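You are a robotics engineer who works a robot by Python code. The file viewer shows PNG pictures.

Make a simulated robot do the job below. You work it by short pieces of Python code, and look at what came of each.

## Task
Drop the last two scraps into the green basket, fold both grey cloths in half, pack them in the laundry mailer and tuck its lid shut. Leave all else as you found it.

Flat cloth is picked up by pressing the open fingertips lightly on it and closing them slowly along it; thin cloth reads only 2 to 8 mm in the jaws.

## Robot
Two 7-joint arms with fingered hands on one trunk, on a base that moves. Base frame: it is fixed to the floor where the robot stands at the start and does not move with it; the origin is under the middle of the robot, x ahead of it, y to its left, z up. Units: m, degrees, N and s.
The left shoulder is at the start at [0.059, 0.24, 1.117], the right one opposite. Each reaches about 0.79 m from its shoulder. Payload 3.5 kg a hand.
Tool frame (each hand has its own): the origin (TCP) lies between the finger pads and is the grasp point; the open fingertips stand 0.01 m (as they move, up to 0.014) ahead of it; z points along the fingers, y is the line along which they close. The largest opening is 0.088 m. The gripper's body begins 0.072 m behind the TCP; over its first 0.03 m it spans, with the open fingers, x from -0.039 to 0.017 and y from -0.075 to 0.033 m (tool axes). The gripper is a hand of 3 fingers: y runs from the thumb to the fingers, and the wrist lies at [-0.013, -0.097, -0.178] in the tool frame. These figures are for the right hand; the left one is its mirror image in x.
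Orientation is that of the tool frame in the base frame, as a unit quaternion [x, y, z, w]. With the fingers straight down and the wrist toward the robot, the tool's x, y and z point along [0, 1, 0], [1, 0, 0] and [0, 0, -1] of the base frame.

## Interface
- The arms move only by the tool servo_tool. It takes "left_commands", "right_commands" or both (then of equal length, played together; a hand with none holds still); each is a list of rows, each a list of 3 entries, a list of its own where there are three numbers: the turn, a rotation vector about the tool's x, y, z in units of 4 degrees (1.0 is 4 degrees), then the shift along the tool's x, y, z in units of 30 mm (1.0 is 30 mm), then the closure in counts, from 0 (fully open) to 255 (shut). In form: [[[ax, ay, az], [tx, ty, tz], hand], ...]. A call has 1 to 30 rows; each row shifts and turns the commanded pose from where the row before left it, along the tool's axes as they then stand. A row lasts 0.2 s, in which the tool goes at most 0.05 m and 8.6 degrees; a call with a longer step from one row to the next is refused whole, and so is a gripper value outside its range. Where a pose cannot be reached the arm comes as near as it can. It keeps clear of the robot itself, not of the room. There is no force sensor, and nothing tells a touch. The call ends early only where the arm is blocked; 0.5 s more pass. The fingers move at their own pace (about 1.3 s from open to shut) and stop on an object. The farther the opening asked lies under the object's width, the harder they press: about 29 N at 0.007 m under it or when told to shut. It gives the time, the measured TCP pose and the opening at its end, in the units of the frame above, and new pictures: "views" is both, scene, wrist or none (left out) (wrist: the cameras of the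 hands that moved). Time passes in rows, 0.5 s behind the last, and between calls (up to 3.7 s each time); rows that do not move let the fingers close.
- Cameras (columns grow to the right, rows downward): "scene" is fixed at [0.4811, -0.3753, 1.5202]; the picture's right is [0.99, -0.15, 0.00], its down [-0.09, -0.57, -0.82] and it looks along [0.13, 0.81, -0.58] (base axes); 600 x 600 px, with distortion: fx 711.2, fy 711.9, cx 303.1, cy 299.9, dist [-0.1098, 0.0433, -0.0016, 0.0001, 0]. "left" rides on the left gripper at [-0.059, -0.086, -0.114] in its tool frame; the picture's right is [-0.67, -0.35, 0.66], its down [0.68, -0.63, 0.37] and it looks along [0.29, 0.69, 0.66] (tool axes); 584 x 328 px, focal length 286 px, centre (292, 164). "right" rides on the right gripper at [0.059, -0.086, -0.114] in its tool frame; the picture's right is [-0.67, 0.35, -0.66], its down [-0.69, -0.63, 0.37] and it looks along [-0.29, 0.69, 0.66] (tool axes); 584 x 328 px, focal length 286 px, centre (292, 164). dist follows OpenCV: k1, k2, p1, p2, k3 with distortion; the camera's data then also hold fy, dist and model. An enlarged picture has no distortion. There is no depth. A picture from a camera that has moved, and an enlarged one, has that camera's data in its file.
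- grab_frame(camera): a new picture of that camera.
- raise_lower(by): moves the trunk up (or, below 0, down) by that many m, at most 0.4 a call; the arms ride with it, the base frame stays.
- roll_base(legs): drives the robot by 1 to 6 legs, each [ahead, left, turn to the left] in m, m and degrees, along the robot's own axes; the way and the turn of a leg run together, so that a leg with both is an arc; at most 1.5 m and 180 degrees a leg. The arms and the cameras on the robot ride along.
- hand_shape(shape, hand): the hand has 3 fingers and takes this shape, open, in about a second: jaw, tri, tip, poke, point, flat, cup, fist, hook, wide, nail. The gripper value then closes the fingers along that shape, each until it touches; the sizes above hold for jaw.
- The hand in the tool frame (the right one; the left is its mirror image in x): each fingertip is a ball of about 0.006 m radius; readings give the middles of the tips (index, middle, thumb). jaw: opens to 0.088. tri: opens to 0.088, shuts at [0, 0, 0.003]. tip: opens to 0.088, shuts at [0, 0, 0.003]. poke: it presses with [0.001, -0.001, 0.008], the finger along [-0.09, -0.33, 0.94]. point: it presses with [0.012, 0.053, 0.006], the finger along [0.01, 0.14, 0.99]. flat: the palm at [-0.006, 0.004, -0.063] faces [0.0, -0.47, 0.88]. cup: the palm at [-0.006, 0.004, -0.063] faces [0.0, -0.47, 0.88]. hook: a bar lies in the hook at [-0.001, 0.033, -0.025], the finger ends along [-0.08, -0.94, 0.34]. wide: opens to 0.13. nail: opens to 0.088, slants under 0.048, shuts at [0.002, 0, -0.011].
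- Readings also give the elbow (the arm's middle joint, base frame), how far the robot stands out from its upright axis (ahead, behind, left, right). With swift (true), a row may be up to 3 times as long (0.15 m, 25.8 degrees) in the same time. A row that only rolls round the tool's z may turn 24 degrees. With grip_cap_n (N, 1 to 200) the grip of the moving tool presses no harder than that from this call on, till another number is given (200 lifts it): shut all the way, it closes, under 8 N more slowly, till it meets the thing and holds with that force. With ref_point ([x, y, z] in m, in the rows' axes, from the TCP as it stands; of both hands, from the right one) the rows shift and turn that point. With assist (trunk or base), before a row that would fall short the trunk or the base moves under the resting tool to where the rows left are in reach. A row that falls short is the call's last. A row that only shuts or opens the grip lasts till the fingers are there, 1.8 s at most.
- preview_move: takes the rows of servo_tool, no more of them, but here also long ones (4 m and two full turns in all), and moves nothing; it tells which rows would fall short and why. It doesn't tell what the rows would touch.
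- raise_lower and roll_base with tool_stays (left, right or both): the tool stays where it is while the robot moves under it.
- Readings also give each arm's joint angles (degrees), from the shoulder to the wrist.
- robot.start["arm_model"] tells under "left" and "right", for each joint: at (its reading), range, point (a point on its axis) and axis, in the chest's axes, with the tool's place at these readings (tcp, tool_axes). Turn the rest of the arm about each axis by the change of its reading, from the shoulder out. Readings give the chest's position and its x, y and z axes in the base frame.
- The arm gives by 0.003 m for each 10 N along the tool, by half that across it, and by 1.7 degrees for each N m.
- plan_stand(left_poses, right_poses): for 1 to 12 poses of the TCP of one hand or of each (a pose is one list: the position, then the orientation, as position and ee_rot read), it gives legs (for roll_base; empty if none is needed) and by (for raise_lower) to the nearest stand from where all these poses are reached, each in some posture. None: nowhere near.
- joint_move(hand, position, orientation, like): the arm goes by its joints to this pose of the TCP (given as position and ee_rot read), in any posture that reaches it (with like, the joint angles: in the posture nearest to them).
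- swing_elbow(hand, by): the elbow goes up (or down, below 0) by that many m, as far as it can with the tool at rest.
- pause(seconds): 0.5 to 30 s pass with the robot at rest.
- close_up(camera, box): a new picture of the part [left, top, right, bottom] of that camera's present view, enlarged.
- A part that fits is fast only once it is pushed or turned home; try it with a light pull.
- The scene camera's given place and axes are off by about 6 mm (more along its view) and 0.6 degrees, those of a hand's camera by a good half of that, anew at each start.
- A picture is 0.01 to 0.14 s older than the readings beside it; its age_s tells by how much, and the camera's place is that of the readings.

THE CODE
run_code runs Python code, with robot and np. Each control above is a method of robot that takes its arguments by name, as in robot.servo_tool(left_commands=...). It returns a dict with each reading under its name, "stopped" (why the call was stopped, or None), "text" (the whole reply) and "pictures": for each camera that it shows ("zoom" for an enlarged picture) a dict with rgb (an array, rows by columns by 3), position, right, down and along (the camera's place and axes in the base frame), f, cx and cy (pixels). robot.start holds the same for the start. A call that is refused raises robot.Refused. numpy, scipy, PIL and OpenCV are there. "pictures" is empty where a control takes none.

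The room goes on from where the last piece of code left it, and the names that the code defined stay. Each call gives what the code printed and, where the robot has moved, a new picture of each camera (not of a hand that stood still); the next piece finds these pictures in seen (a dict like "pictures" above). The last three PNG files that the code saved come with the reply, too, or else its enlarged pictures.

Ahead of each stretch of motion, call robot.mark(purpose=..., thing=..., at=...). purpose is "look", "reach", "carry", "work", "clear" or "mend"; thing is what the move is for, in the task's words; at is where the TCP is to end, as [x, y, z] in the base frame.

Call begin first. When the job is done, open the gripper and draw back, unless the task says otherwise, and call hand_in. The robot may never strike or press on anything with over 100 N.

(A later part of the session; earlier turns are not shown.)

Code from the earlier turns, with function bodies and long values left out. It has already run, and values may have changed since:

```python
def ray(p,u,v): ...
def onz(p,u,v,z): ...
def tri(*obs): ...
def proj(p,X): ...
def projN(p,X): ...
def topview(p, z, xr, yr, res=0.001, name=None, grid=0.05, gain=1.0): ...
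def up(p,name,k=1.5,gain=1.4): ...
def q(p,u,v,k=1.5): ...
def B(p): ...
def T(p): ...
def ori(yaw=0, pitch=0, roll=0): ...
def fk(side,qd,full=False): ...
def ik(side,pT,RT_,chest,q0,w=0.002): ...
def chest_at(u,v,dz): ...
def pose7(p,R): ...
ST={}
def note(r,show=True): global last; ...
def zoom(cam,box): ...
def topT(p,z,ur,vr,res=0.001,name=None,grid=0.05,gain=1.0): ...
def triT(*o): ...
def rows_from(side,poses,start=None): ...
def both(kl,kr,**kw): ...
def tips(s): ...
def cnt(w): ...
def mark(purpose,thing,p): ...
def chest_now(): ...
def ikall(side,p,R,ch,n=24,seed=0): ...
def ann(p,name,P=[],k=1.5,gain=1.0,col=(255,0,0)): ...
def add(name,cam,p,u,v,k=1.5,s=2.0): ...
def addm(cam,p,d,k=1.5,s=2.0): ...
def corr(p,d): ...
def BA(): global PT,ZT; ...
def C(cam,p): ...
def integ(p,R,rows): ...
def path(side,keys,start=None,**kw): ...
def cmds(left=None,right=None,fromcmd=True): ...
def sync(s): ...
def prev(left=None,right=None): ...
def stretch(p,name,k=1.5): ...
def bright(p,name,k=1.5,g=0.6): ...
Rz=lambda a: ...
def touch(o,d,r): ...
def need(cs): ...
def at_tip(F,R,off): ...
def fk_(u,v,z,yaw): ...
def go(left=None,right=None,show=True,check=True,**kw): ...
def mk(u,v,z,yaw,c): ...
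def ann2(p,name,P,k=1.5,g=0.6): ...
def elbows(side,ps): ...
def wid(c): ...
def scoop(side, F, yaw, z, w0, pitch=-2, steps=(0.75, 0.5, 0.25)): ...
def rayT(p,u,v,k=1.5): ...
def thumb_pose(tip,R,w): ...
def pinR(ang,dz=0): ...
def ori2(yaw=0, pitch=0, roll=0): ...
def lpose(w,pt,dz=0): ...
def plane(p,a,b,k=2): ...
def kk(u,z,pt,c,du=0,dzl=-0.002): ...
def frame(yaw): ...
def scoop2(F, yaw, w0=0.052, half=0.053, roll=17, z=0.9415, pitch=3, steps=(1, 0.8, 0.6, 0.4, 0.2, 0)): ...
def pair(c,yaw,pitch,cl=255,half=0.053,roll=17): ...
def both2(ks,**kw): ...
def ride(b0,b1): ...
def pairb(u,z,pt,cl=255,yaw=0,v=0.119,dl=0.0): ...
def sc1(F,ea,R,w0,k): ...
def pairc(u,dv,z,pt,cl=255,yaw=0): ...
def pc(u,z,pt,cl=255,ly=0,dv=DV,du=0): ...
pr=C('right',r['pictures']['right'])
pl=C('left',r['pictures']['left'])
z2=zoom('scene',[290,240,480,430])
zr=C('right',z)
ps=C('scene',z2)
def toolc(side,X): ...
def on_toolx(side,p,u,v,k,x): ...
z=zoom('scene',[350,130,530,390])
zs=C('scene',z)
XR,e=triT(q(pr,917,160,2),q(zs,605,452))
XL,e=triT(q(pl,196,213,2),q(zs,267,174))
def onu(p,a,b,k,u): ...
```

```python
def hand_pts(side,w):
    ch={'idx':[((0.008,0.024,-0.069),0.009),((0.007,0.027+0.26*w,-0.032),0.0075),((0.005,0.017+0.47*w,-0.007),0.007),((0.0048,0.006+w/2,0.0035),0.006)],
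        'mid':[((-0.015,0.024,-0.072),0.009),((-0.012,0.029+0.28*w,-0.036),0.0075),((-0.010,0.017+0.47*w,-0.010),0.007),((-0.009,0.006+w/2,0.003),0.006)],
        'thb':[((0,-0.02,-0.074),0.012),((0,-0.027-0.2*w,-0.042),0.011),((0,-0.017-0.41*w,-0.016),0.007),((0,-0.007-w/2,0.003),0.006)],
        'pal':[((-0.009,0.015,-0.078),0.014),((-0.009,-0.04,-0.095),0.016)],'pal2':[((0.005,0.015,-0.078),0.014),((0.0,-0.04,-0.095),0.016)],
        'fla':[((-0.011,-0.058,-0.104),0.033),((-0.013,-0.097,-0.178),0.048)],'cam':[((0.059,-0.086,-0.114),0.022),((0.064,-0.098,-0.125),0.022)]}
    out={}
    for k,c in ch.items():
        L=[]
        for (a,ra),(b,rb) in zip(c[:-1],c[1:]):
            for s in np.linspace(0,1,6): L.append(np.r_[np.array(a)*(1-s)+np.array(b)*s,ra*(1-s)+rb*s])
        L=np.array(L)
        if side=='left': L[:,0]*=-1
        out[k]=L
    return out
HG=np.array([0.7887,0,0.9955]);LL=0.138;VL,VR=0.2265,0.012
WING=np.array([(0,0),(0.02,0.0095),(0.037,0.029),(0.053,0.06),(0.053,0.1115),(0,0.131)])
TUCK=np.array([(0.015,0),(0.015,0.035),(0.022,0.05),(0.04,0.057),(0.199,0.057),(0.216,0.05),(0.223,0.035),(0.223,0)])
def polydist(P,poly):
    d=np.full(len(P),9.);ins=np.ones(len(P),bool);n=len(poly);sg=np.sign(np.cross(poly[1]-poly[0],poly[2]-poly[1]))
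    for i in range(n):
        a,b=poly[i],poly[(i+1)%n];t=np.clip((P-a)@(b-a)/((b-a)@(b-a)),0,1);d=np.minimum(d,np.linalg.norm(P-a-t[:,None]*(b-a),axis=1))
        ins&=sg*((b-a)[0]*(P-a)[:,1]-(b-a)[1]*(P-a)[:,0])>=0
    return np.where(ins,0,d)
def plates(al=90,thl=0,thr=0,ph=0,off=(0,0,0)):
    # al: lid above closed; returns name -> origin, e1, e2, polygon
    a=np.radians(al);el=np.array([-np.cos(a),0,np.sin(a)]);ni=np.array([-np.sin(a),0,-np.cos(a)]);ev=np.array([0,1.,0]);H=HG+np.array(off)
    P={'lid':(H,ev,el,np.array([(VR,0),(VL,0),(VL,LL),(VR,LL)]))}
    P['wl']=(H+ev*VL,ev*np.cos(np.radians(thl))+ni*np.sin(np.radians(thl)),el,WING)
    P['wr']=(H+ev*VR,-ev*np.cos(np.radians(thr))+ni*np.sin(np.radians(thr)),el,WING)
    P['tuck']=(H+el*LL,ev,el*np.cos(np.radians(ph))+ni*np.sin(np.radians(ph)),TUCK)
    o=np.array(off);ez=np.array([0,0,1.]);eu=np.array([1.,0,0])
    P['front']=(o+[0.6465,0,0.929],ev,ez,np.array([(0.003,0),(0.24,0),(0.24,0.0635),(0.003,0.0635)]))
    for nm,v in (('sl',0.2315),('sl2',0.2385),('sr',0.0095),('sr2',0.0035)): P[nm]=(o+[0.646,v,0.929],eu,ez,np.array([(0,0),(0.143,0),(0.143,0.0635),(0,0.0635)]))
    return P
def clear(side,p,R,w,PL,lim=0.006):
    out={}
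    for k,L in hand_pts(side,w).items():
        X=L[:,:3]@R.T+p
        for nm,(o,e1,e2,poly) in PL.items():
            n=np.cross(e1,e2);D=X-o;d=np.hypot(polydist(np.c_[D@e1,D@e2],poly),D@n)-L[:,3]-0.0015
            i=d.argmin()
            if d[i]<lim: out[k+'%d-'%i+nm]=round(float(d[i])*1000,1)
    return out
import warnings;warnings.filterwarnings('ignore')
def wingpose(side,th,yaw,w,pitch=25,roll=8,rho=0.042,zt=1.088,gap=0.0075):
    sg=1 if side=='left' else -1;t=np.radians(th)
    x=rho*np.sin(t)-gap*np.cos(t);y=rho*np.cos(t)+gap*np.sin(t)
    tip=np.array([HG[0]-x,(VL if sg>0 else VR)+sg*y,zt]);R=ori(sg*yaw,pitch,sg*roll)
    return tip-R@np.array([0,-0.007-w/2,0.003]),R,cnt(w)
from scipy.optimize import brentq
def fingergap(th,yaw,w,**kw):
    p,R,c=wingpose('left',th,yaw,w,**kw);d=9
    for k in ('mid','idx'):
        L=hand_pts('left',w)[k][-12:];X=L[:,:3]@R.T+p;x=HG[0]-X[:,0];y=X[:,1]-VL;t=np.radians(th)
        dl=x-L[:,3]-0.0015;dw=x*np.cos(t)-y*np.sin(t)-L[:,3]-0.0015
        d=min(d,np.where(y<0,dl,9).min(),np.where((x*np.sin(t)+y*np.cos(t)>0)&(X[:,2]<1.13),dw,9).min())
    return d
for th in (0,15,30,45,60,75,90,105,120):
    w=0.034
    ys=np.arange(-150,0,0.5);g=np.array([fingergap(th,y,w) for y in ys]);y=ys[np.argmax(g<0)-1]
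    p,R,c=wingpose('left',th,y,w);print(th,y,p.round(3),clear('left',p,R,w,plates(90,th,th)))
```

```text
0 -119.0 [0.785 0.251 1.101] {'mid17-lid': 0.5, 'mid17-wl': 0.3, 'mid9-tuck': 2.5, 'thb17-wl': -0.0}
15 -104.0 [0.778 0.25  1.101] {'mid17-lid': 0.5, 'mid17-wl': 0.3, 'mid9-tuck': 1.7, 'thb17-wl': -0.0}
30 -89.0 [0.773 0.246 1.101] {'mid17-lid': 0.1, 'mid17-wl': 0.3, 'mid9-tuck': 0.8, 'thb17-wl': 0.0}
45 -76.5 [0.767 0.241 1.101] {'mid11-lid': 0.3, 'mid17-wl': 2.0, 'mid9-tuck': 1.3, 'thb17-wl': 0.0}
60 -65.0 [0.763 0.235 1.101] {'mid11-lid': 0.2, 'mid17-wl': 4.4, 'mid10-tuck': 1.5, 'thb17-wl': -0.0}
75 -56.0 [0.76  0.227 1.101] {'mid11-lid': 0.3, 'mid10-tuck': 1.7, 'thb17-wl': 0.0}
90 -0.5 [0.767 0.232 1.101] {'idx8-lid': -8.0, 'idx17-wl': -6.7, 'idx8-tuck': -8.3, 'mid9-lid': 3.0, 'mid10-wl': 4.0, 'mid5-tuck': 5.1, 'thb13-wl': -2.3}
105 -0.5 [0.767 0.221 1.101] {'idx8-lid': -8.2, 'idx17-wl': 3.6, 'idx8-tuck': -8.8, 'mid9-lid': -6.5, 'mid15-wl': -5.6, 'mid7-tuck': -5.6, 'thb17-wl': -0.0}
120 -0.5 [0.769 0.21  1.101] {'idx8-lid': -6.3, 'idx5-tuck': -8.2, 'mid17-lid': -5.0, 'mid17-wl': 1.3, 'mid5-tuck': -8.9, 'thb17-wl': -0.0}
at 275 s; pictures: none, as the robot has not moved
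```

```python
YW={}
for th in (0,15,30,45,60,75,90,105,120):
    w=0.034;ys=np.arange(-150 if th<60 else -85,0,0.5);g=np.array([fingergap(th,y,w) for y in ys]);y=ys[np.argmax(g<0)-1];YW[th]=y
    p,R,c=wingpose('left',th,y,w);print(th,y,p.round(3),clear('left',p,R,w,plates(90,th,th)))
ch=chest_now();print(ch)
for bv in (0.125,0.20):
    ch2=(ch[0]+np.array([0.275-0.259,bv-0.313,0]),ch[1])
    for side in ('left','right'):
        qq=np.array([50,50,-35,100,80,-100,50.])
        for th in (120,90,60,30,0):
            p,R,c=wingpose(side,th,YW[th],0.034);qq,e,a=ik(side,p,R,ch2,qq)
            print(bv,side,th,qq.round(0),round(e,4),round(a,1),(ch2[0]+ch2[1]@fk(side,qq,True)[2][3]).round(2))
```

```text
0 -119.0 [0.785 0.251 1.101] {'mid17-lid': 0.5, 'mid17-wl': 0.3, 'mid9-tuck': 2.5, 'thb17-wl': -0.0}
15 -104.0 [0.778 0.25  1.101] {'mid17-lid': 0.5, 'mid17-wl': 0.3, 'mid9-tuck': 1.7, 'thb17-wl': -0.0}
30 -89.0 [0.773 0.246 1.101] {'mid17-lid': 0.1, 'mid17-wl': 0.3, 'mid9-tuck': 0.8, 'thb17-wl': 0.0}
45 -76.5 [0.767 0.241 1.101] {'mid11-lid': 0.3, 'mid17-wl': 2.0, 'mid9-tuck': 1.3, 'thb17-wl': 0.0}
60 -65.0 [0.763 0.235 1.101] {'mid11-lid': 0.2, 'mid17-wl': 4.4, 'mid10-tuck': 1.5, 'thb17-wl': -0.0}
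75 -56.0 [0.76  0.227 1.101] {'mid11-lid': 0.3, 'mid10-tuck': 1.7, 'thb17-wl': 0.0}
90 -50.0 [0.758 0.217 1.101] {'mid11-lid': 0.1, 'mid10-tuck': 1.6, 'thb17-wl': 0.0}
105 -49.0 [0.758 0.206 1.101] {'mid11-lid': 0.0, 'mid10-tuck': 1.5, 'thb17-wl': -0.0}
120 -53.5 [0.759 0.194 1.101] {'mid11-lid': 0.2, 'mid10-tuck': 1.7, 'thb17-wl': 0.0}
(array([0.2528, 0.3085, 1.2236]), array([[ 0.9976,  0.008 ,  0.0678],
       [-0.0078,  1.    , -0.0021],
       [-0.0678,  0.0016,  0.9977]]))
0.125 left 120 [ 42.  42. -22. 121.  77. -74.  23.] 0.0 0.0 [0.52 0.52 1.07]
0.125 left 90 [ 40.  44. -20. 123.  76. -75.  25.] 0.0 0.0 [0.51 0.54 1.07]
0.125 left 60 [ 41.  51. -20. 114. 100. -67.  -2.] 0.0 0.0 [0.5  0.56 1.09]
0.125 left 30 [ 48.  45. -18.  93. 132. -89. -28.] 0.0 0.0 [0.54 0.53 1.1 ]
0.125 left 0 [  65.   37.  -26.   61.  164. -128.  -39.] 0.0 0.0 [0.59 0.47 1.15]
0.125 right 120 [ 43.  41. -23. 120.  77. -75.  23.] 0.0 0.0 [ 0.52 -0.28  1.07]
0.125 right 90 [ 41.  43. -21. 122.  76. -75.  25.] 0.0 0.0 [ 0.51 -0.3   1.07]
0.125 right 60 [ 43.  49. -21. 113. 100. -68.  -2.] 0.0 0.0 [ 0.5  -0.32  1.09]
0.125 right 30 [ 49.  43. -18.  92. 131. -90. -28.] 0.0 0.0 [ 0.53 -0.29  1.1 ]
0.125 right 0 [  66.   36.  -27.   59.  164. -129.  -39.] 0.0 0.0 [ 0.59 -0.23  1.15]
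0.2 left 120 [ 51.  34. -33. 118.  66. -75.  33.] 0.0 0.0 [0.56 0.55 1.08]
0.2 left 90 [ 49.  37. -31. 121.  65. -77.  37.] 0.0 0.0 [0.55 0.56 1.08]
0.2 left 60 [ 52.  47. -34. 113.  87. -60.   9.] 0.0 0.0 [0.54 0.6  1.11]
0.2 left 30 [ 55.  42. -30.  94. 124. -76. -27.] 0.0 0.0 [0.56 0.58 1.11]
0.2 left 0 [  69.   32.  -33.   61.  157. -115.  -44.] 0.0 0.0 [0.61 0.51 1.15]
0.2 right 120 [ 35.  45. -10. 119.  89. -78.  11.] 0.0 0.0 [ 0.48 -0.24  1.06]
0.2 right 90 [ 32.  47.  -7. 121.  89. -77.  12.] 0.0 0.0 [ 0.47 -0.25  1.06]
0.2 right 60 [ 34.  46.  -3. 109. 111. -84.  -9.] 0.0 0.0 [ 0.48 -0.24  1.06]
0.2 right 30 [  45.   44.   -6.   87.  139. -106.  -27.] 0.0 0.0 [ 0.52 -0.22  1.09]
0.2 right 0 [  60.   38.  -12.   62.  164. -143.  -29.] 0.0074 5.0 [ 0.57 -0.18  1.13]
at 275 s; pictures: none, as the robot has not moved
```

```python
mark('reach','mailer lid',(0.785,0.25,1.10))
r=robot.roll_base(legs=[[0.018,-0.19,0]],tool_stays='both');note(r);sync('left');sync('right')
print(r['text'][:300])
pr=C('right',robot.grab_frame(camera='right')['pictures']['right']);pl=C('left',robot.grab_frame(camera='left')['pictures']['left'])
bright(pr,'a.png',k=2,g=0.55);bright(pl,'b.png',k=2,g=0.55)
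```

```text
left p [0.7028 0.157  1.0551] yaw,pitch,roll [ -1.3   5.1 -16.4] w 0.0569 q [54.2, 36.7, -44.3, 130.7, 73.1, -120.8, 124.0] el [0.56 0.48 1.09]
right p [0.6994 0.0613 1.0535] yaw,pitch,roll [ 2.1  5.1 19.9] w 0.0533 q [83.3, 58.6, -78.4, 133.9, 64.5, -82.4, 133.7] el [ 0.57 -0.3   1.25]
t 279.7 stopped None base uv [0.276 0.118] 13.2 chest [0.269 0.119 1.224]
time: 279.7
left_position: [0.6456, 0.319, 1.0551]
left_ee_rot: [0.615, 0.775, -0.055, 0.139]
left_width: 0.0569
left_shape: jaw
left_fingertips: [[-0.0052, 0.0335, 0.004], [0.0088, 0.0328, 0.0034], [0.0011, -0.035, 0.0034]]
left_joint angles: [54.2, 36.7, -44.3, 130.7, 73.1, -120.8, 124.0]
left_elb
at 280 s; pictures: scene, a.png, b.png
```

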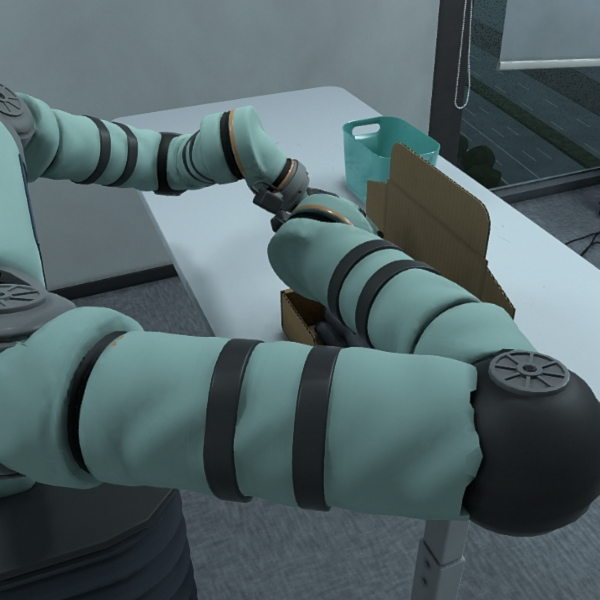

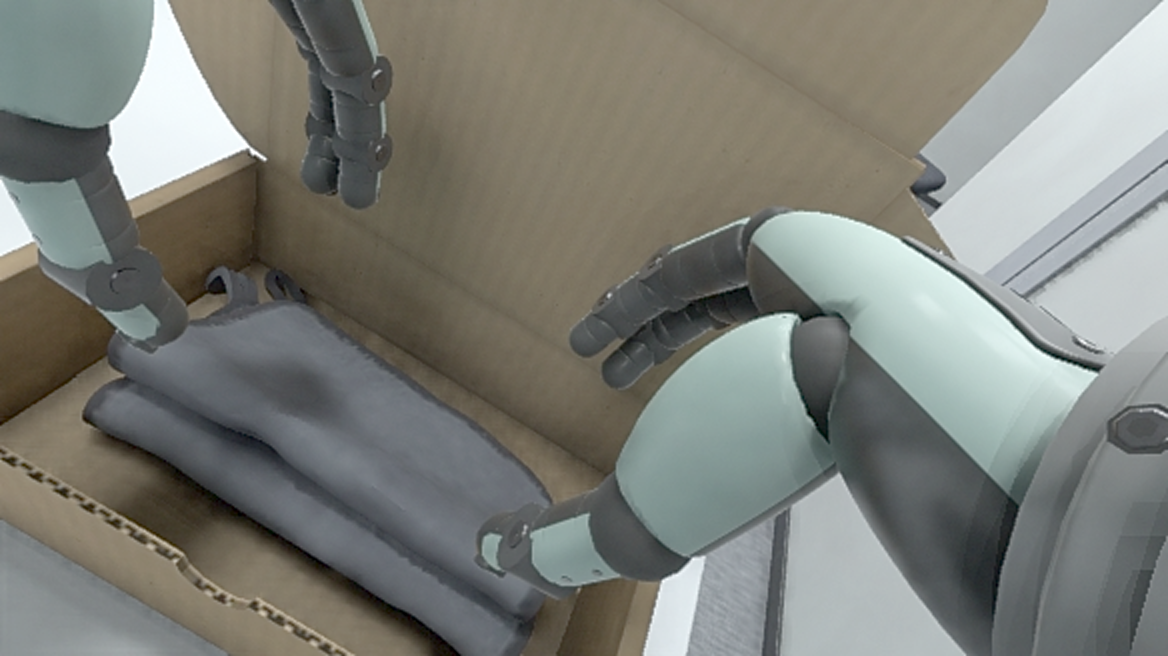

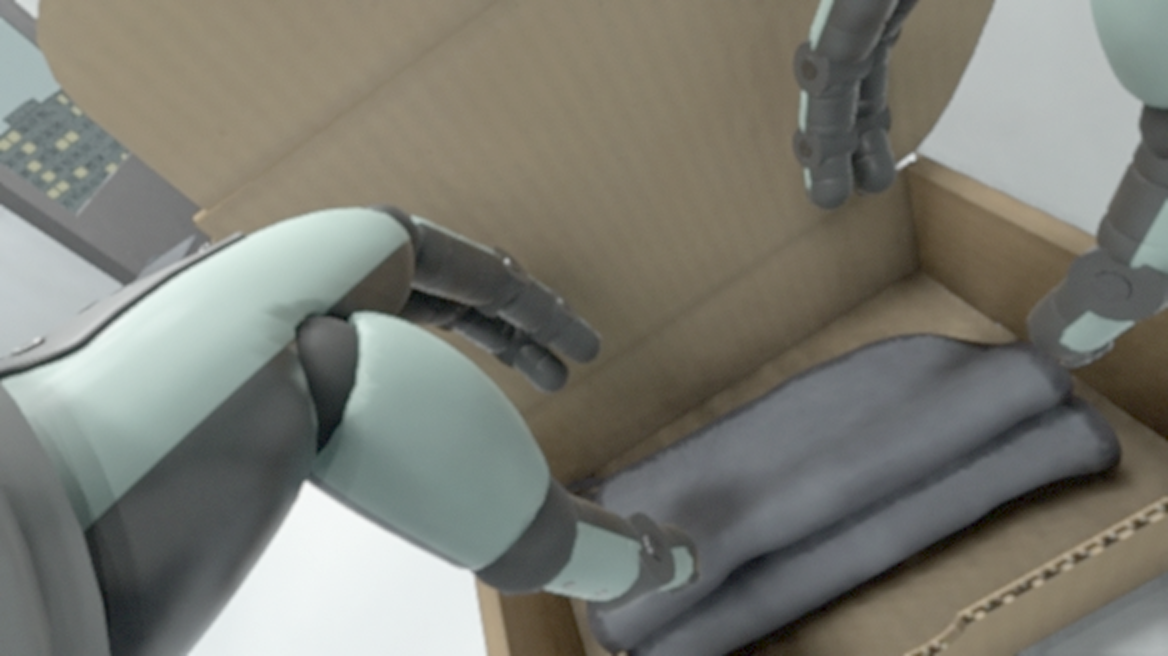

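```python
VC=(VL+VR)/2
def mir(k):
    p,R,c=k;M=np.diag([1,-1,1.]);return (np.array([p[0],2*VC-p[1],p[2]]),M@R@np.diag([-1,1,1.]),c)
def wp(th,yaw,w=0.034,**kw): return wingpose('left',th,yaw,w,**kw)
pre=wp(0,-120,0.046,rho=0.047,gap=0.0105)
KL=[(np.array([0.715,0.20,1.11]),ori(-30,12,-8),cnt(0.05)),(np.array([0.742,0.258,1.155]),ori(-80,22,4),cnt(0.048)),(pre[0]+np.array([-0.002,0.004,0.047]),pre[1],pre[2])]
KR=[mir(k) for k in KL]
A=both(KL,KR,v=0.035,w=7.5)
D=both([pre],[mir(pre)],v=0.02) 
D={s:path(s,[pre if s=='left' else mir(pre)],start=A[s][-1],v=0.016) for s in ('left','right')}
ths=[0,0,8,16,24,32,41,50,60,70,80,90,100,110]
W=[wp(t,np.interp(t,list(YW),list(YW.values()))) for t in ths]
def wof(c): return 0.088*(1-c/255)
for s in ('left','right'):
    for i,(p,R,c) in enumerate(A[s]+D[s]):
        cl=clear(s,p,R,wof(c),plates())
        if cl: print(s,i,cl)
print(len(A['left']),len(D['left']))
print(prev(**A));print(prev(left=A['left']+D['left']+W[:6],right=A['right']+D['right']+[mir(k) for k in W[:6]]))
```

```text
left 19 {'mid17-lid': 5.6, 'mid17-tuck': 5.5, 'thb17-wl': 2.4}
left 20 {'mid17-lid': 4.4, 'mid17-wl': 4.4, 'mid7-tuck': 4.9, 'thb17-wl': 2.7}
left 21 {'mid17-lid': 4.0, 'mid17-wl': 4.2, 'mid7-tuck': 4.3, 'thb17-wl': 3.0}
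right 19 {'mid17-lid': 5.6, 'mid17-tuck': 5.4, 'thb17-wr': 2.4}
right 20 {'mid17-lid': 4.4, 'mid17-wr': 4.4, 'mid7-tuck': 4.7, 'thb17-wr': 2.7}
right 21 {'mid17-lid': 4.0, 'mid17-wr': 4.2, 'mid7-tuck': 4.1, 'thb17-wr': 3.0}
18 4
left hand would fall short: row 18 (row 18: joint 5 at its end (1 is at the shoulder); short by 0.004 m and 3.0 degrees; another posture of the arm reaches the last pose; with assist the robot looks for a place from which the rows are in reach)
right hand would fall short: row 18 (row 18: joint 5 at its end (1 is at the shoulder); short by 0.004 m and 3.0 degrees; another posture of the arm reaches the last pose; with assist the robot looks for a place from which the rows are in reach)
left fingertips at the last pose, as now bent (base frame): [[0.684, 0.405, 1.16], [0.697, 0.402, 1.163], [0.711, 0.461, 1.133]]
right fingertips at the last pose, as now bent (base frame): [[0.738, 0.186, 1.16], [0.748, 0.195, 1.163], [0.787, 0.148, 1.134]]
False
left hand would fall short: row 18 (row 18: joint 5 at its end (1 is at the shoulder); short by 0.004 m and 3.0 degrees; another posture of the arm reaches the last pose; with assist the robot looks for a place from which the rows are in reach)
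right hand would fall short: row 18 (row 18: joint 5 at its end (1 is at the shoulder); short by 0.004 m and 3.0 degrees; another posture of the arm reaches the last pose; with assist the robot looks for a place from which the rows are in reach)
left fingertips at the last pose, as now bent (base frame): [[0.694, 0.389, 1.11], [0.708, 0.393, 1.113], [0.687, 0.45, 1.084]]
right fingertips at the last pose, as now bent (base frame): [[0.74, 0.206, 1.11], [0.753, 0.208, 1.113], [0.76, 0.147, 1.084]]
False
at 280 s; pictures: scene
```

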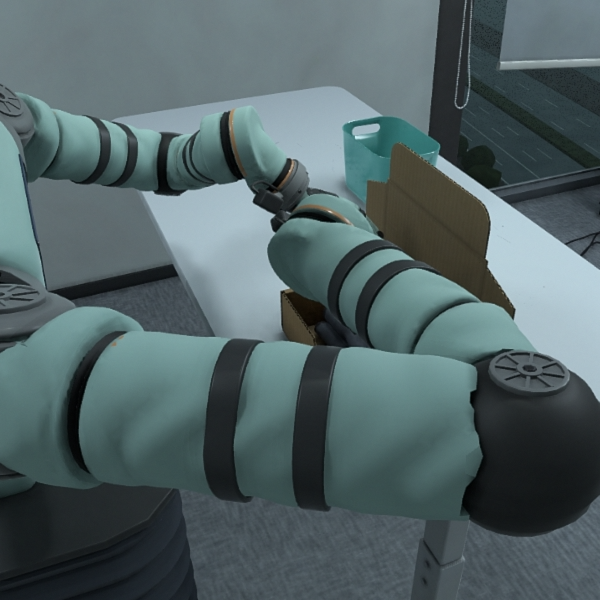

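```python
def schedule(pitch,roll,w=0.034,rho=0.042,zt=1.088):
    Y={}
    for th in (0,15,30,45,60,75,90,105,120):
        ys=np.arange(-150 if th<60 else -85,0,0.5);g=np.array([fingergap(th,y,w,pitch=pitch,roll=roll,rho=rho,zt=zt) for y in ys]);Y[th]=ys[np.argmax(g<0)-1]
    return Y
for pitch,roll,w,rho in [(33,8,0.037,0.044),(40,8,0.042,0.044),(25,14,0.038,0.044),(33,12,0.04,0.044),(18,10,0.036,0.044),(25,4,0.036,0.044)]:
    Y=schedule(pitch,roll,w,rho);kw=dict(pitch=pitch,roll=roll)
    p,R,c=wp(0,Y[0],w,rho=rho,**kw)
    pre=wp(0,Y[0]-1,w+0.011,rho=rho+0.004,gap=0.0105,**kw)
    KL=[(np.array([0.715,0.20,1.11]),ori(-30,12,-8),cnt(0.05)),(np.array([0.742,0.258,1.155]),ori(-80,22,4),cnt(0.048)),(pre[0]+np.array([-0.002,0.004,0.045]),pre[1],pre[2]),pre]
    A=both(KL,[mir(k) for k in KL],v=0.035,w=7.5)
    t=robot.preview_move(**cmds(A['left'],A['right']))['text']
    print(pitch,roll,w,list(Y.values()),clear('left',p,R,w,plates()),t[:130])
```

```text
33 8 0.037 [np.float64(-118.0), np.float64(-103.0), np.float64(-88.0), np.float64(-73.0), np.float64(-58.5), np.float64(-47.5), np.float64(-40.5), np.float64(-39.5), np.float64(-45.0)] {'mid17-lid': 1.4, 'mid17-wl': 0.2, 'mid11-tuck': 3.6, 'thb17-wl': 0.0} left hand would fall short: row 17 (row 17: joint 5 at its end (1 is at the shoulder); short by 0.003 m and 5.0 degrees; another p
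40 8 0.042 [np.float64(-116.5), np.float64(-101.5), np.float64(-86.5), np.float64(-71.5), np.float64(-56.5), np.float64(-44.5), np.float64(-36.0), np.float64(-35.0), np.float64(-41.5)] {'mid17-lid': 1.4, 'mid17-wl': 0.2, 'mid14-tuck': 3.9, 'thb17-wl': -0.0} left hand would fall short: row 17 (row 17: joint 5 at its end (1 is at the shoulder); short by 0.003 m and 6.0 degrees; another p
25 14 0.038 [np.float64(-113.5), np.float64(-99.0), np.float64(-84.5), np.float64(-71.5), np.float64(-59.5), np.float64(-51.0), np.float64(-45.5), np.float64(-44.5), np.float64(-49.0)] {'mid17-lid': 0.2, 'mid17-wl': 0.2, 'mid10-tuck': 3.9, 'thb17-wl': -0.0} every row is in reach
left fingertips at the last pose, as now bent (base frame): [[0.689, 0.4, 1.112], [0.702, 0.398, 1.117], [0.
33 12 0.04 [np.float64(-113.5), np.float64(-98.5), np.float64(-83.5), np.float64(-69.5), np.float64(-57.0), np.float64(-46.0), np.float64(-39.5), np.float64(-38.5), np.float64(-43.5)] {'mid17-lid': 0.4, 'mid17-wl': 0.2, 'mid11-tuck': 3.2, 'thb17-wl': -0.0} every row is in reach
left fingertips at the last pose, as now bent (base frame): [[0.689, 0.403, 1.121], [0.702, 0.401, 1.125], [
18 10 0.036 [np.float64(-116.5), np.float64(-102.0), np.float64(-88.0), np.float64(-76.0), np.float64(-65.5), np.float64(-57.5), np.float64(-52.5), np.float64(-51.5), np.float64(-55.5)] {'mid17-lid': 0.2, 'mid17-wl': 0.2, 'mid8-tuck': 3.5, 'thb17-wl': -0.0} every row is in reach
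left fingertips at the last pose, as now bent (base frame): [[0.689, 0.398, 1.105], [0.702, 0.395, 1.109], [
25 4 0.036 [np.float64(-119.5), np.float64(-106.0), np.float64(-91.5), np.float64(-78.0), np.float64(-67.0), np.float64(-57.5), np.float64(-52.0), np.float64(-51.0), np.float64(-55.5)] {'mid9-lid': -0.1, 'mid17-wl': 0.3, 'mid8-tuck': 0.6, 'thb17-wl': -0.0} left hand would fall short: row 17 (row 17: joint 5 at its end (1 is at the shoulder); short by 0.002 m and 4.0 degrees; another p
at 280 s; pictures: scene
```

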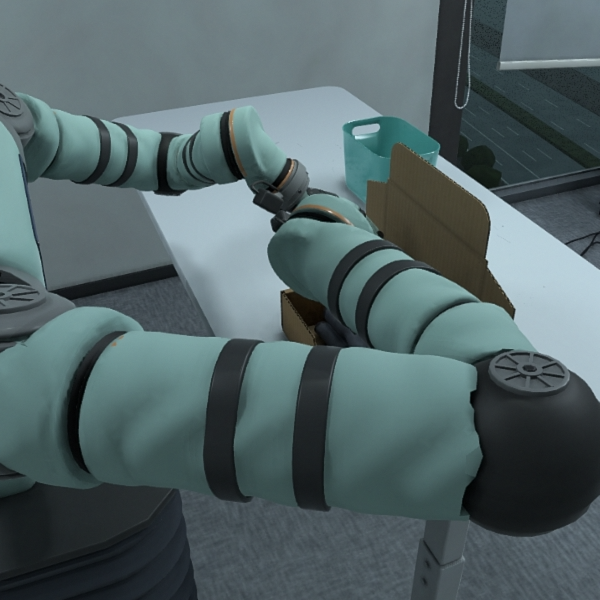

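```python
WP=dict(pitch=25,roll=14);WW=0.038;RHO=0.043
YW=schedule(25,14,WW,RHO)
pre=wp(0,YW[0]-1,WW+0.011,rho=RHO+0.004,gap=0.0105,**WP)
KL=[(np.array([0.715,0.20,1.11]),ori(-30,12,-8),cnt(0.05)),(np.array([0.742,0.258,1.155]),ori(-80,22,6),cnt(0.049)),(pre[0]+np.array([-0.001,0.004,0.045]),pre[1],pre[2])]
A=both(KL,[mir(k) for k in KL],v=0.035,w=7.5)
mark('reach','mailer lid',pre[0])
r=go(**A,views='both',grip_cap_n=200)
pr=C('right',r['pictures']['right']);pl=C('left',r['pictures']['left'])
bright(pr,'a.png',k=2,g=0.6);bright(pl,'b.png',k=2,g=0.6)
z2=zoom('scene',[330,100,570,400]);bright(z2,'c.png',g=0.6)
```

```text
left p [0.7838 0.2517 1.1478] ypr [-114.4   25.    14.1] w 0.0497 err [ 0.5 -2.6 -0.8] 0.1 q [62.5, 39.3, -17.8, 72.1, 158.0, -122.0, -34.8] el [0.59 0.49 1.15] 
   tips [[0.7649, 0.2275, 1.1564], [0.7771, 0.2218, 1.1601], [0.7982, 0.2747, 1.1325]]
right p [ 0.7828 -0.0168  1.1483] ypr [114.4  25.2 -14.2] w 0.0493 err [-0.6 -1.  -0.3] 0.3 q [67.4, 46.1, -32.6, 70.3, 164.2, -111.8, -46.4] el [ 0.58 -0.27  1.17] 
   tips [[0.7644, 0.0067, 1.1554], [0.7763, 0.0126, 1.1604], [0.797, -0.04, 1.1339]]
at 284 s; pictures: scene, right, left, a.png, b.png, c.png
```

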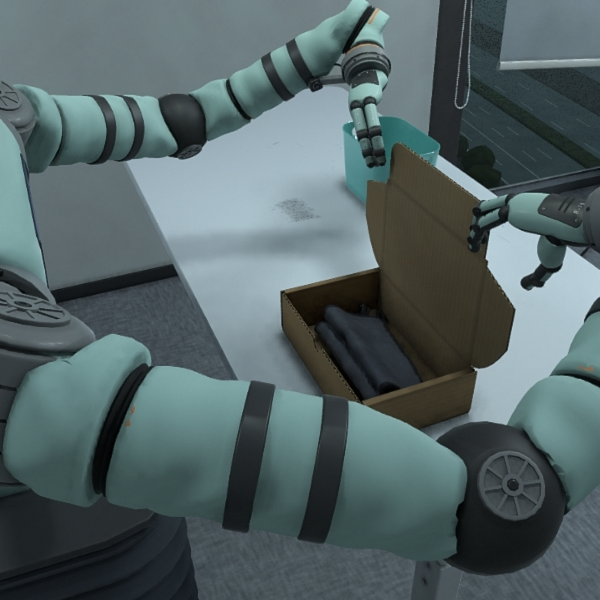

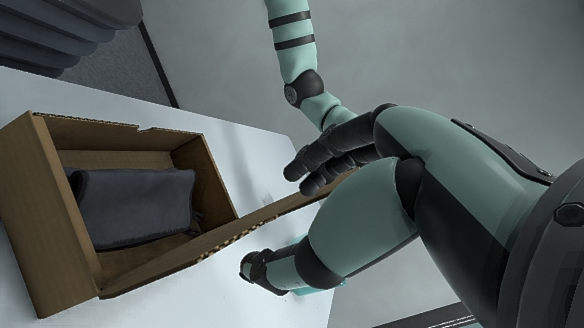

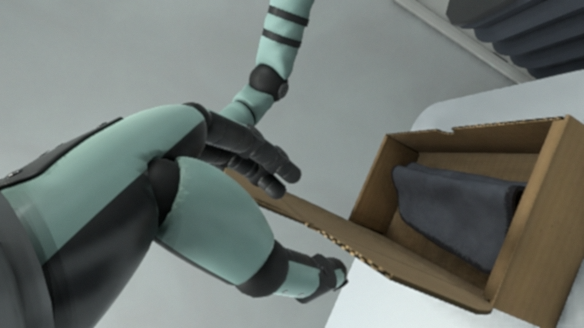

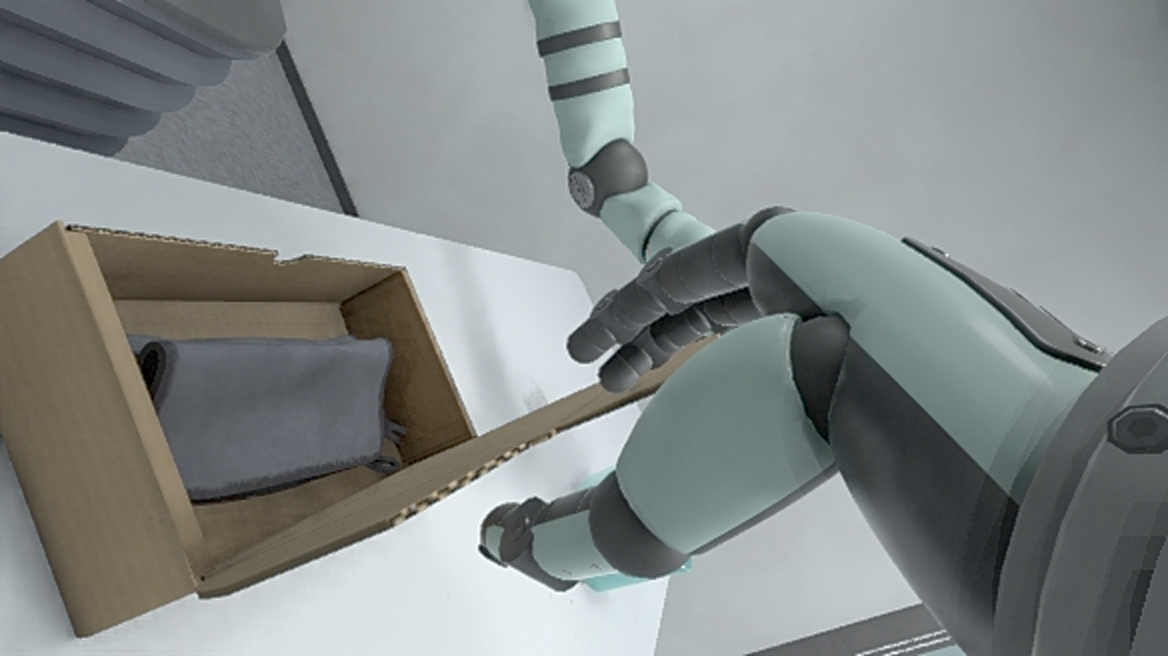

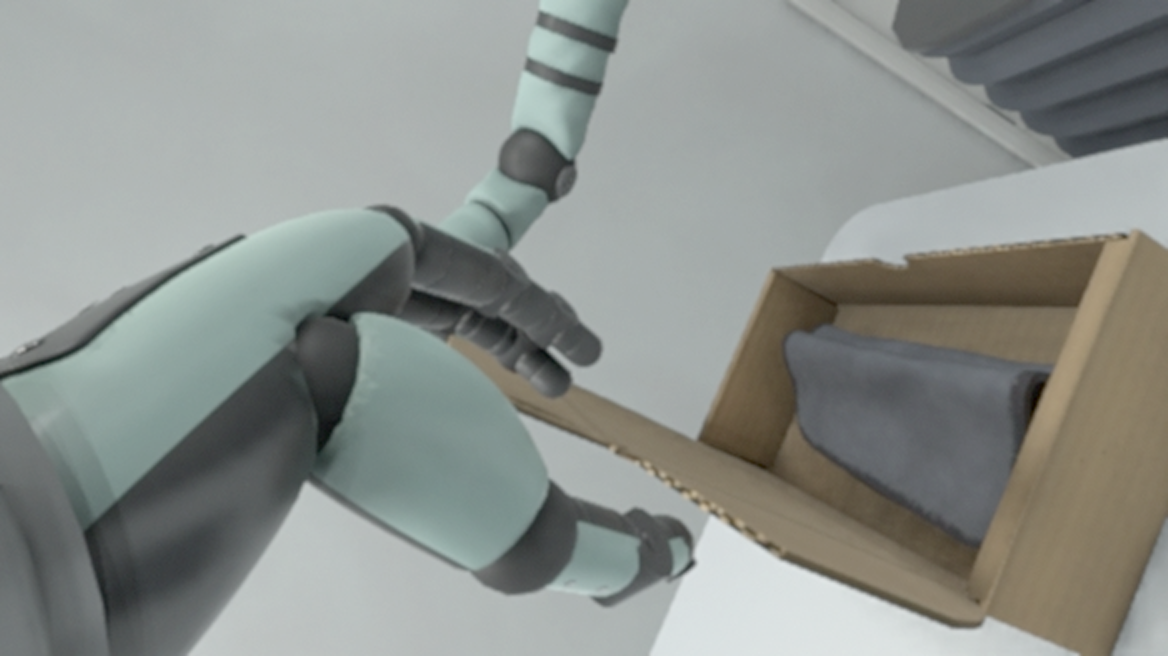

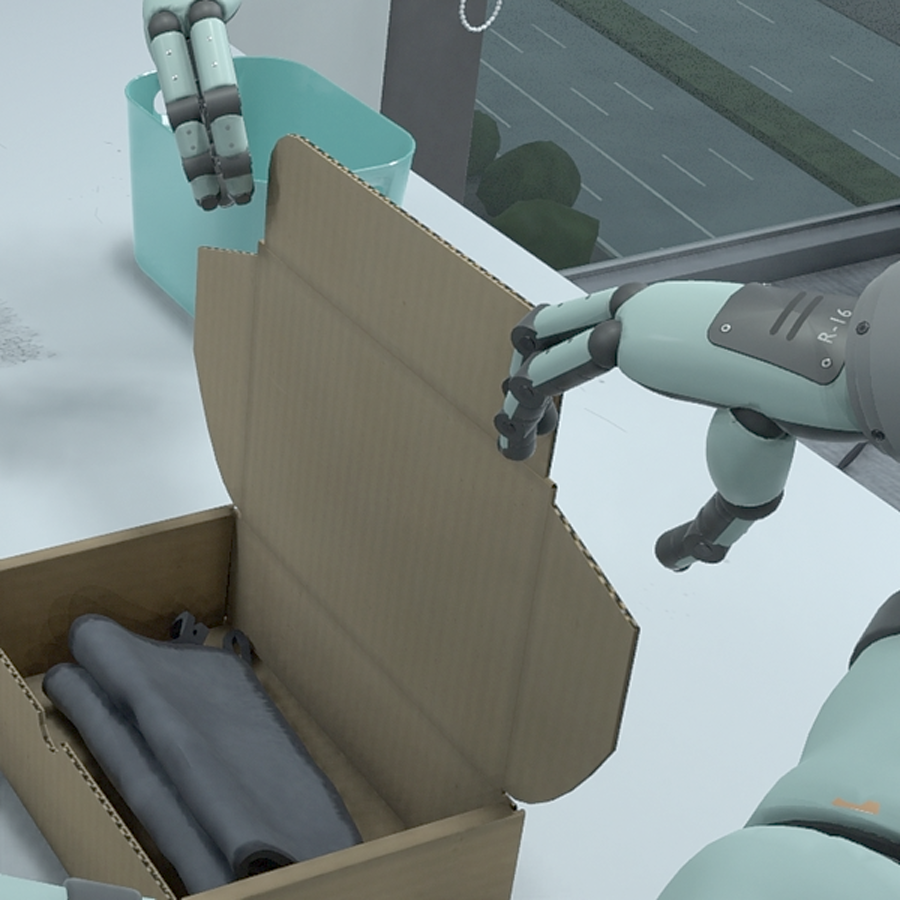

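```python
z=zoom('scene',[330,100,570,400]);bright(z,'a.png',1.5,0.6)
for s in ('left','right'):
    p=robot.grab_frame(camera=s)['pictures'][s];bright(p,s+'.png',1.8,0.6)
TH=(0,0,8,16,24,32,41,50,60,70,80,90,100,110)
W=[wp(t,np.interp(t,list(YW),list(YW.values())),WW,rho=RHO,**WP) for t in TH]
print(WING,TUCK)
for t,k in zip(TH,W):
    print(t,k[0].round(4),clear('left',k[0],k[1],WW,plates(90,t,t,0)))
```

```text
[[0.     0.    ]
 [0.02   0.0095]
 [0.037  0.029 ]
 [0.053  0.06  ]
 [0.053  0.1115]
 [0.     0.131 ]] [[0.015 0.   ]
 [0.015 0.035]
 [0.022 0.05 ]
 [0.04  0.057]
 [0.199 0.057]
 [0.216 0.05 ]
 [0.223 0.035]
 [0.223 0.   ]]
0 [0.7843 0.2504 1.1013] {'mid17-lid': 0.2, 'mid17-wl': 0.2, 'mid10-tuck': 3.7, 'thb17-wl': -0.0}
0 [0.7843 0.2504 1.1013] {'mid17-lid': 0.2, 'mid17-wl': 0.2, 'mid10-tuck': 3.7, 'thb17-wl': -0.0}
8 [0.7809 0.2496 1.1013] {'mid17-lid': 0.2, 'mid17-wl': 0.4, 'mid10-tuck': 3.4, 'thb17-wl': -0.0}
16 [0.7776 0.2483 1.1013] {'mid17-lid': 0.2, 'mid17-wl': 0.7, 'mid10-tuck': 3.2, 'thb17-wl': -0.0}
24 [0.7744 0.2466 1.1013] {'mid17-lid': 0.3, 'mid17-wl': 1.3, 'mid10-tuck': 3.1, 'thb17-wl': 0.0}
32 [0.7714 0.2444 1.1013] {'mid17-lid': 0.4, 'mid17-wl': 1.9, 'mid10-tuck': 2.9, 'thb17-wl': 0.0}
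41 [0.7683 0.2414 1.1013] {'mid17-lid': 0.4, 'mid17-wl': 2.8, 'mid10-tuck': 2.6, 'thb17-wl': -0.0}
50 [0.7656 0.2379 1.1013] {'mid17-lid': 0.5, 'mid17-wl': 4.1, 'mid10-tuck': 2.3, 'thb17-wl': -0.0}
60 [0.7631 0.2334 1.1013] {'mid11-lid': 0.4, 'mid17-wl': 5.8, 'mid10-tuck': 1.8, 'thb17-wl': -0.0}
70 [0.7609 0.2281 1.1013] {'mid11-lid': 0.3, 'mid10-tuck': 1.8, 'thb17-wl': -0.0}
80 [0.7593 0.2221 1.1013] {'mid11-lid': 0.4, 'mid10-tuck': 1.9, 'thb17-wl': 0.0}
90 [0.7585 0.2154 1.1013] {'mid11-lid': 0.2, 'mid10-tuck': 1.7, 'thb17-wl': 0.0}
100 [0.758  0.208  1.1013] {'mid11-lid': 0.4, 'mid10-tuck': 2.0, 'thb17-wl': 0.0}
110 [0.7584 0.2002 1.1013] {'mid11-lid': 0.3, 'mid10-tuck': 1.9, 'thb17-wl': -0.0}
at 284 s; pictures: a.png, left.png, right.png
```

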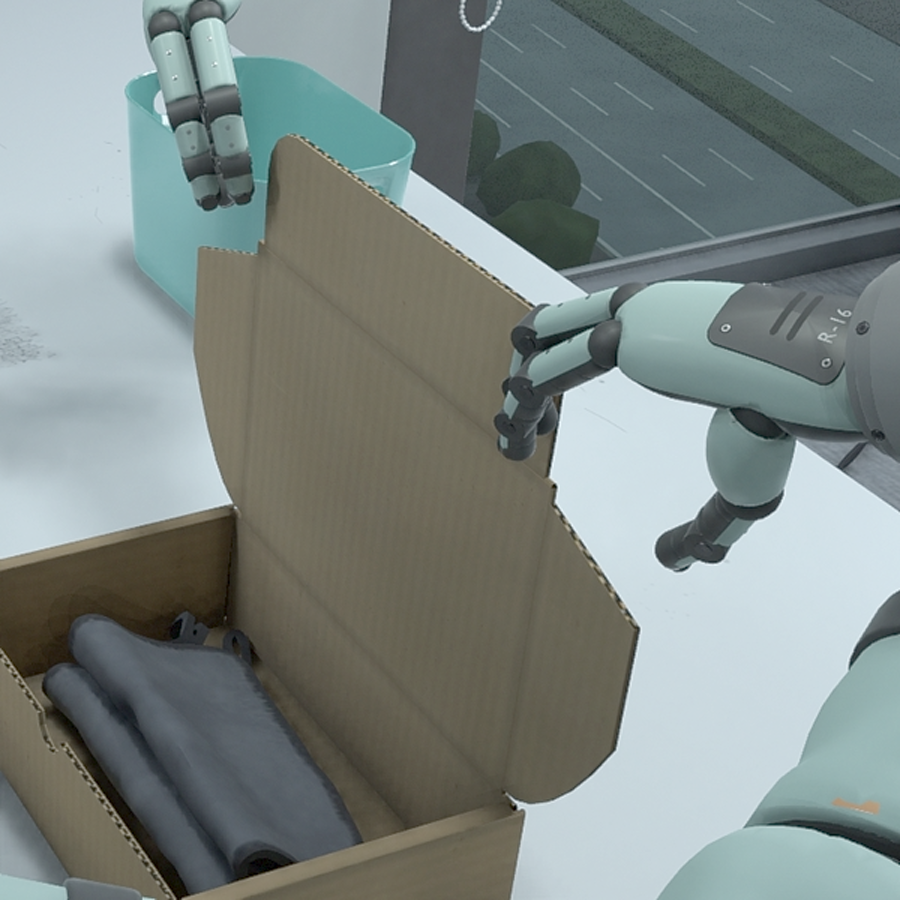

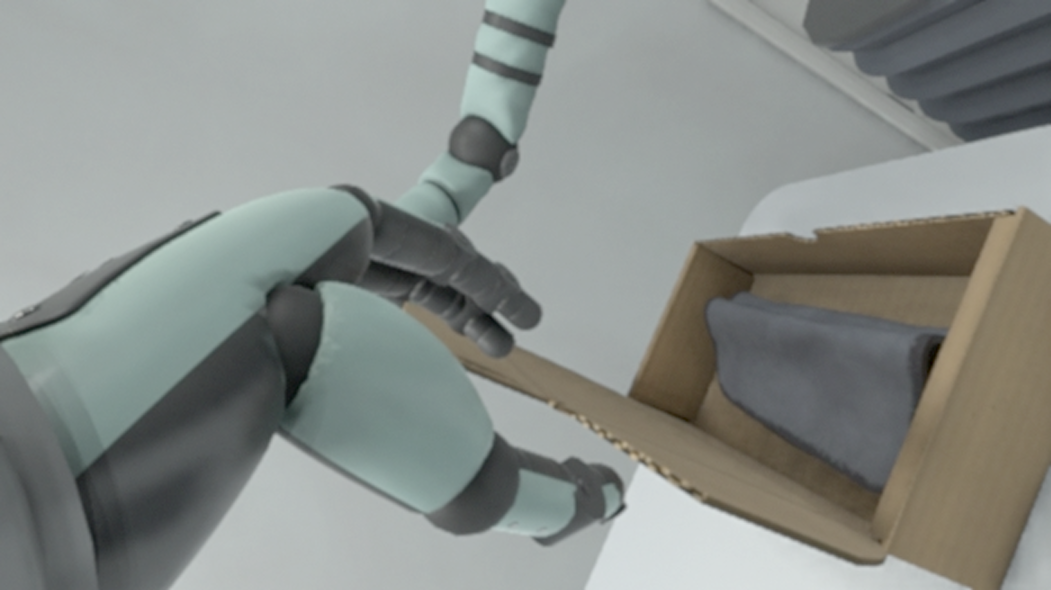

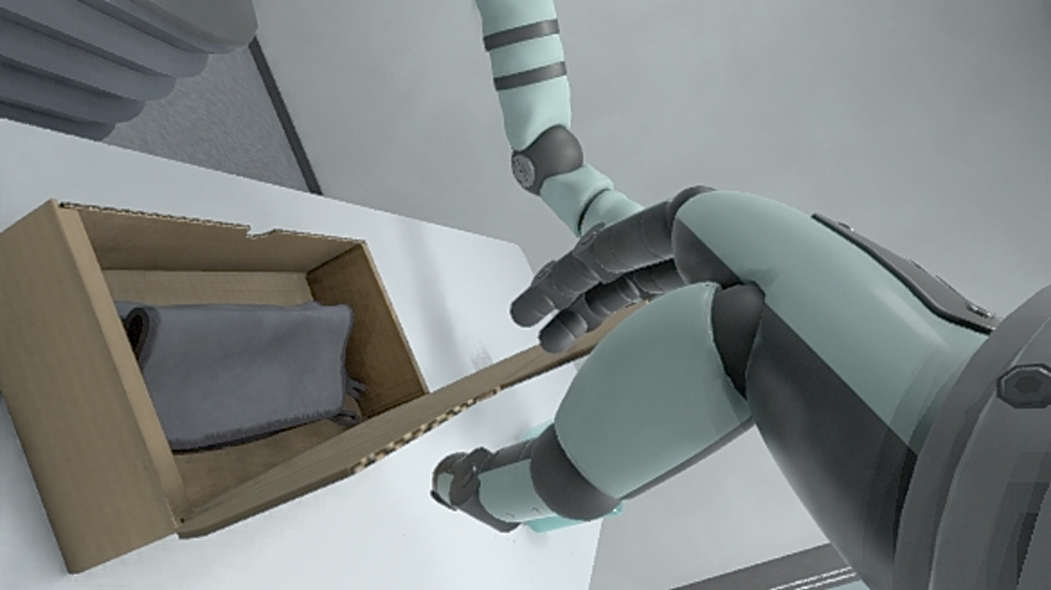

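```python
mark('reach','mailer lid wings',pre[0])
a=both([pre],[mir(pre)],v=0.016)
r=go(**a,views='both')
z=zoom('scene',[330,100,570,400]);bright(z,'a.png',1.5,0.6)
for s in ('left','right'):
    bright(r['pictures'][s],s+'.png',1.8,0.6)
```

```text
left p [0.7849 0.2482 1.1045] ypr [-114.4   25.1   14. ] w 0.0497 err [ 0.5 -2.1  0.9] 0.1 q [58.2, 36.8, -17.3, 71.8, 153.8, -121.1, -39.2] el [0.58 0.48 1.12] 
   tips [[0.766, 0.224, 1.1131], [0.7782, 0.2182, 1.1168], [0.7992, 0.2711, 1.0891]]
right p [ 0.7844 -0.0125  1.1034] ypr [114.4  25.2 -14.2] w 0.0493 err [ 0.1 -0.8 -0.2] 0.3 q [61.7, 41.8, -28.3, 70.3, 158.3, -113.1, -47.9] el [ 0.57 -0.26  1.14] 
   tips [[0.766, 0.0109, 1.1105], [0.7779, 0.0168, 1.1155], [0.7986, -0.0357, 1.089]]
at 286 s; pictures: scene, right, left, a.png, left.png, right.png
```

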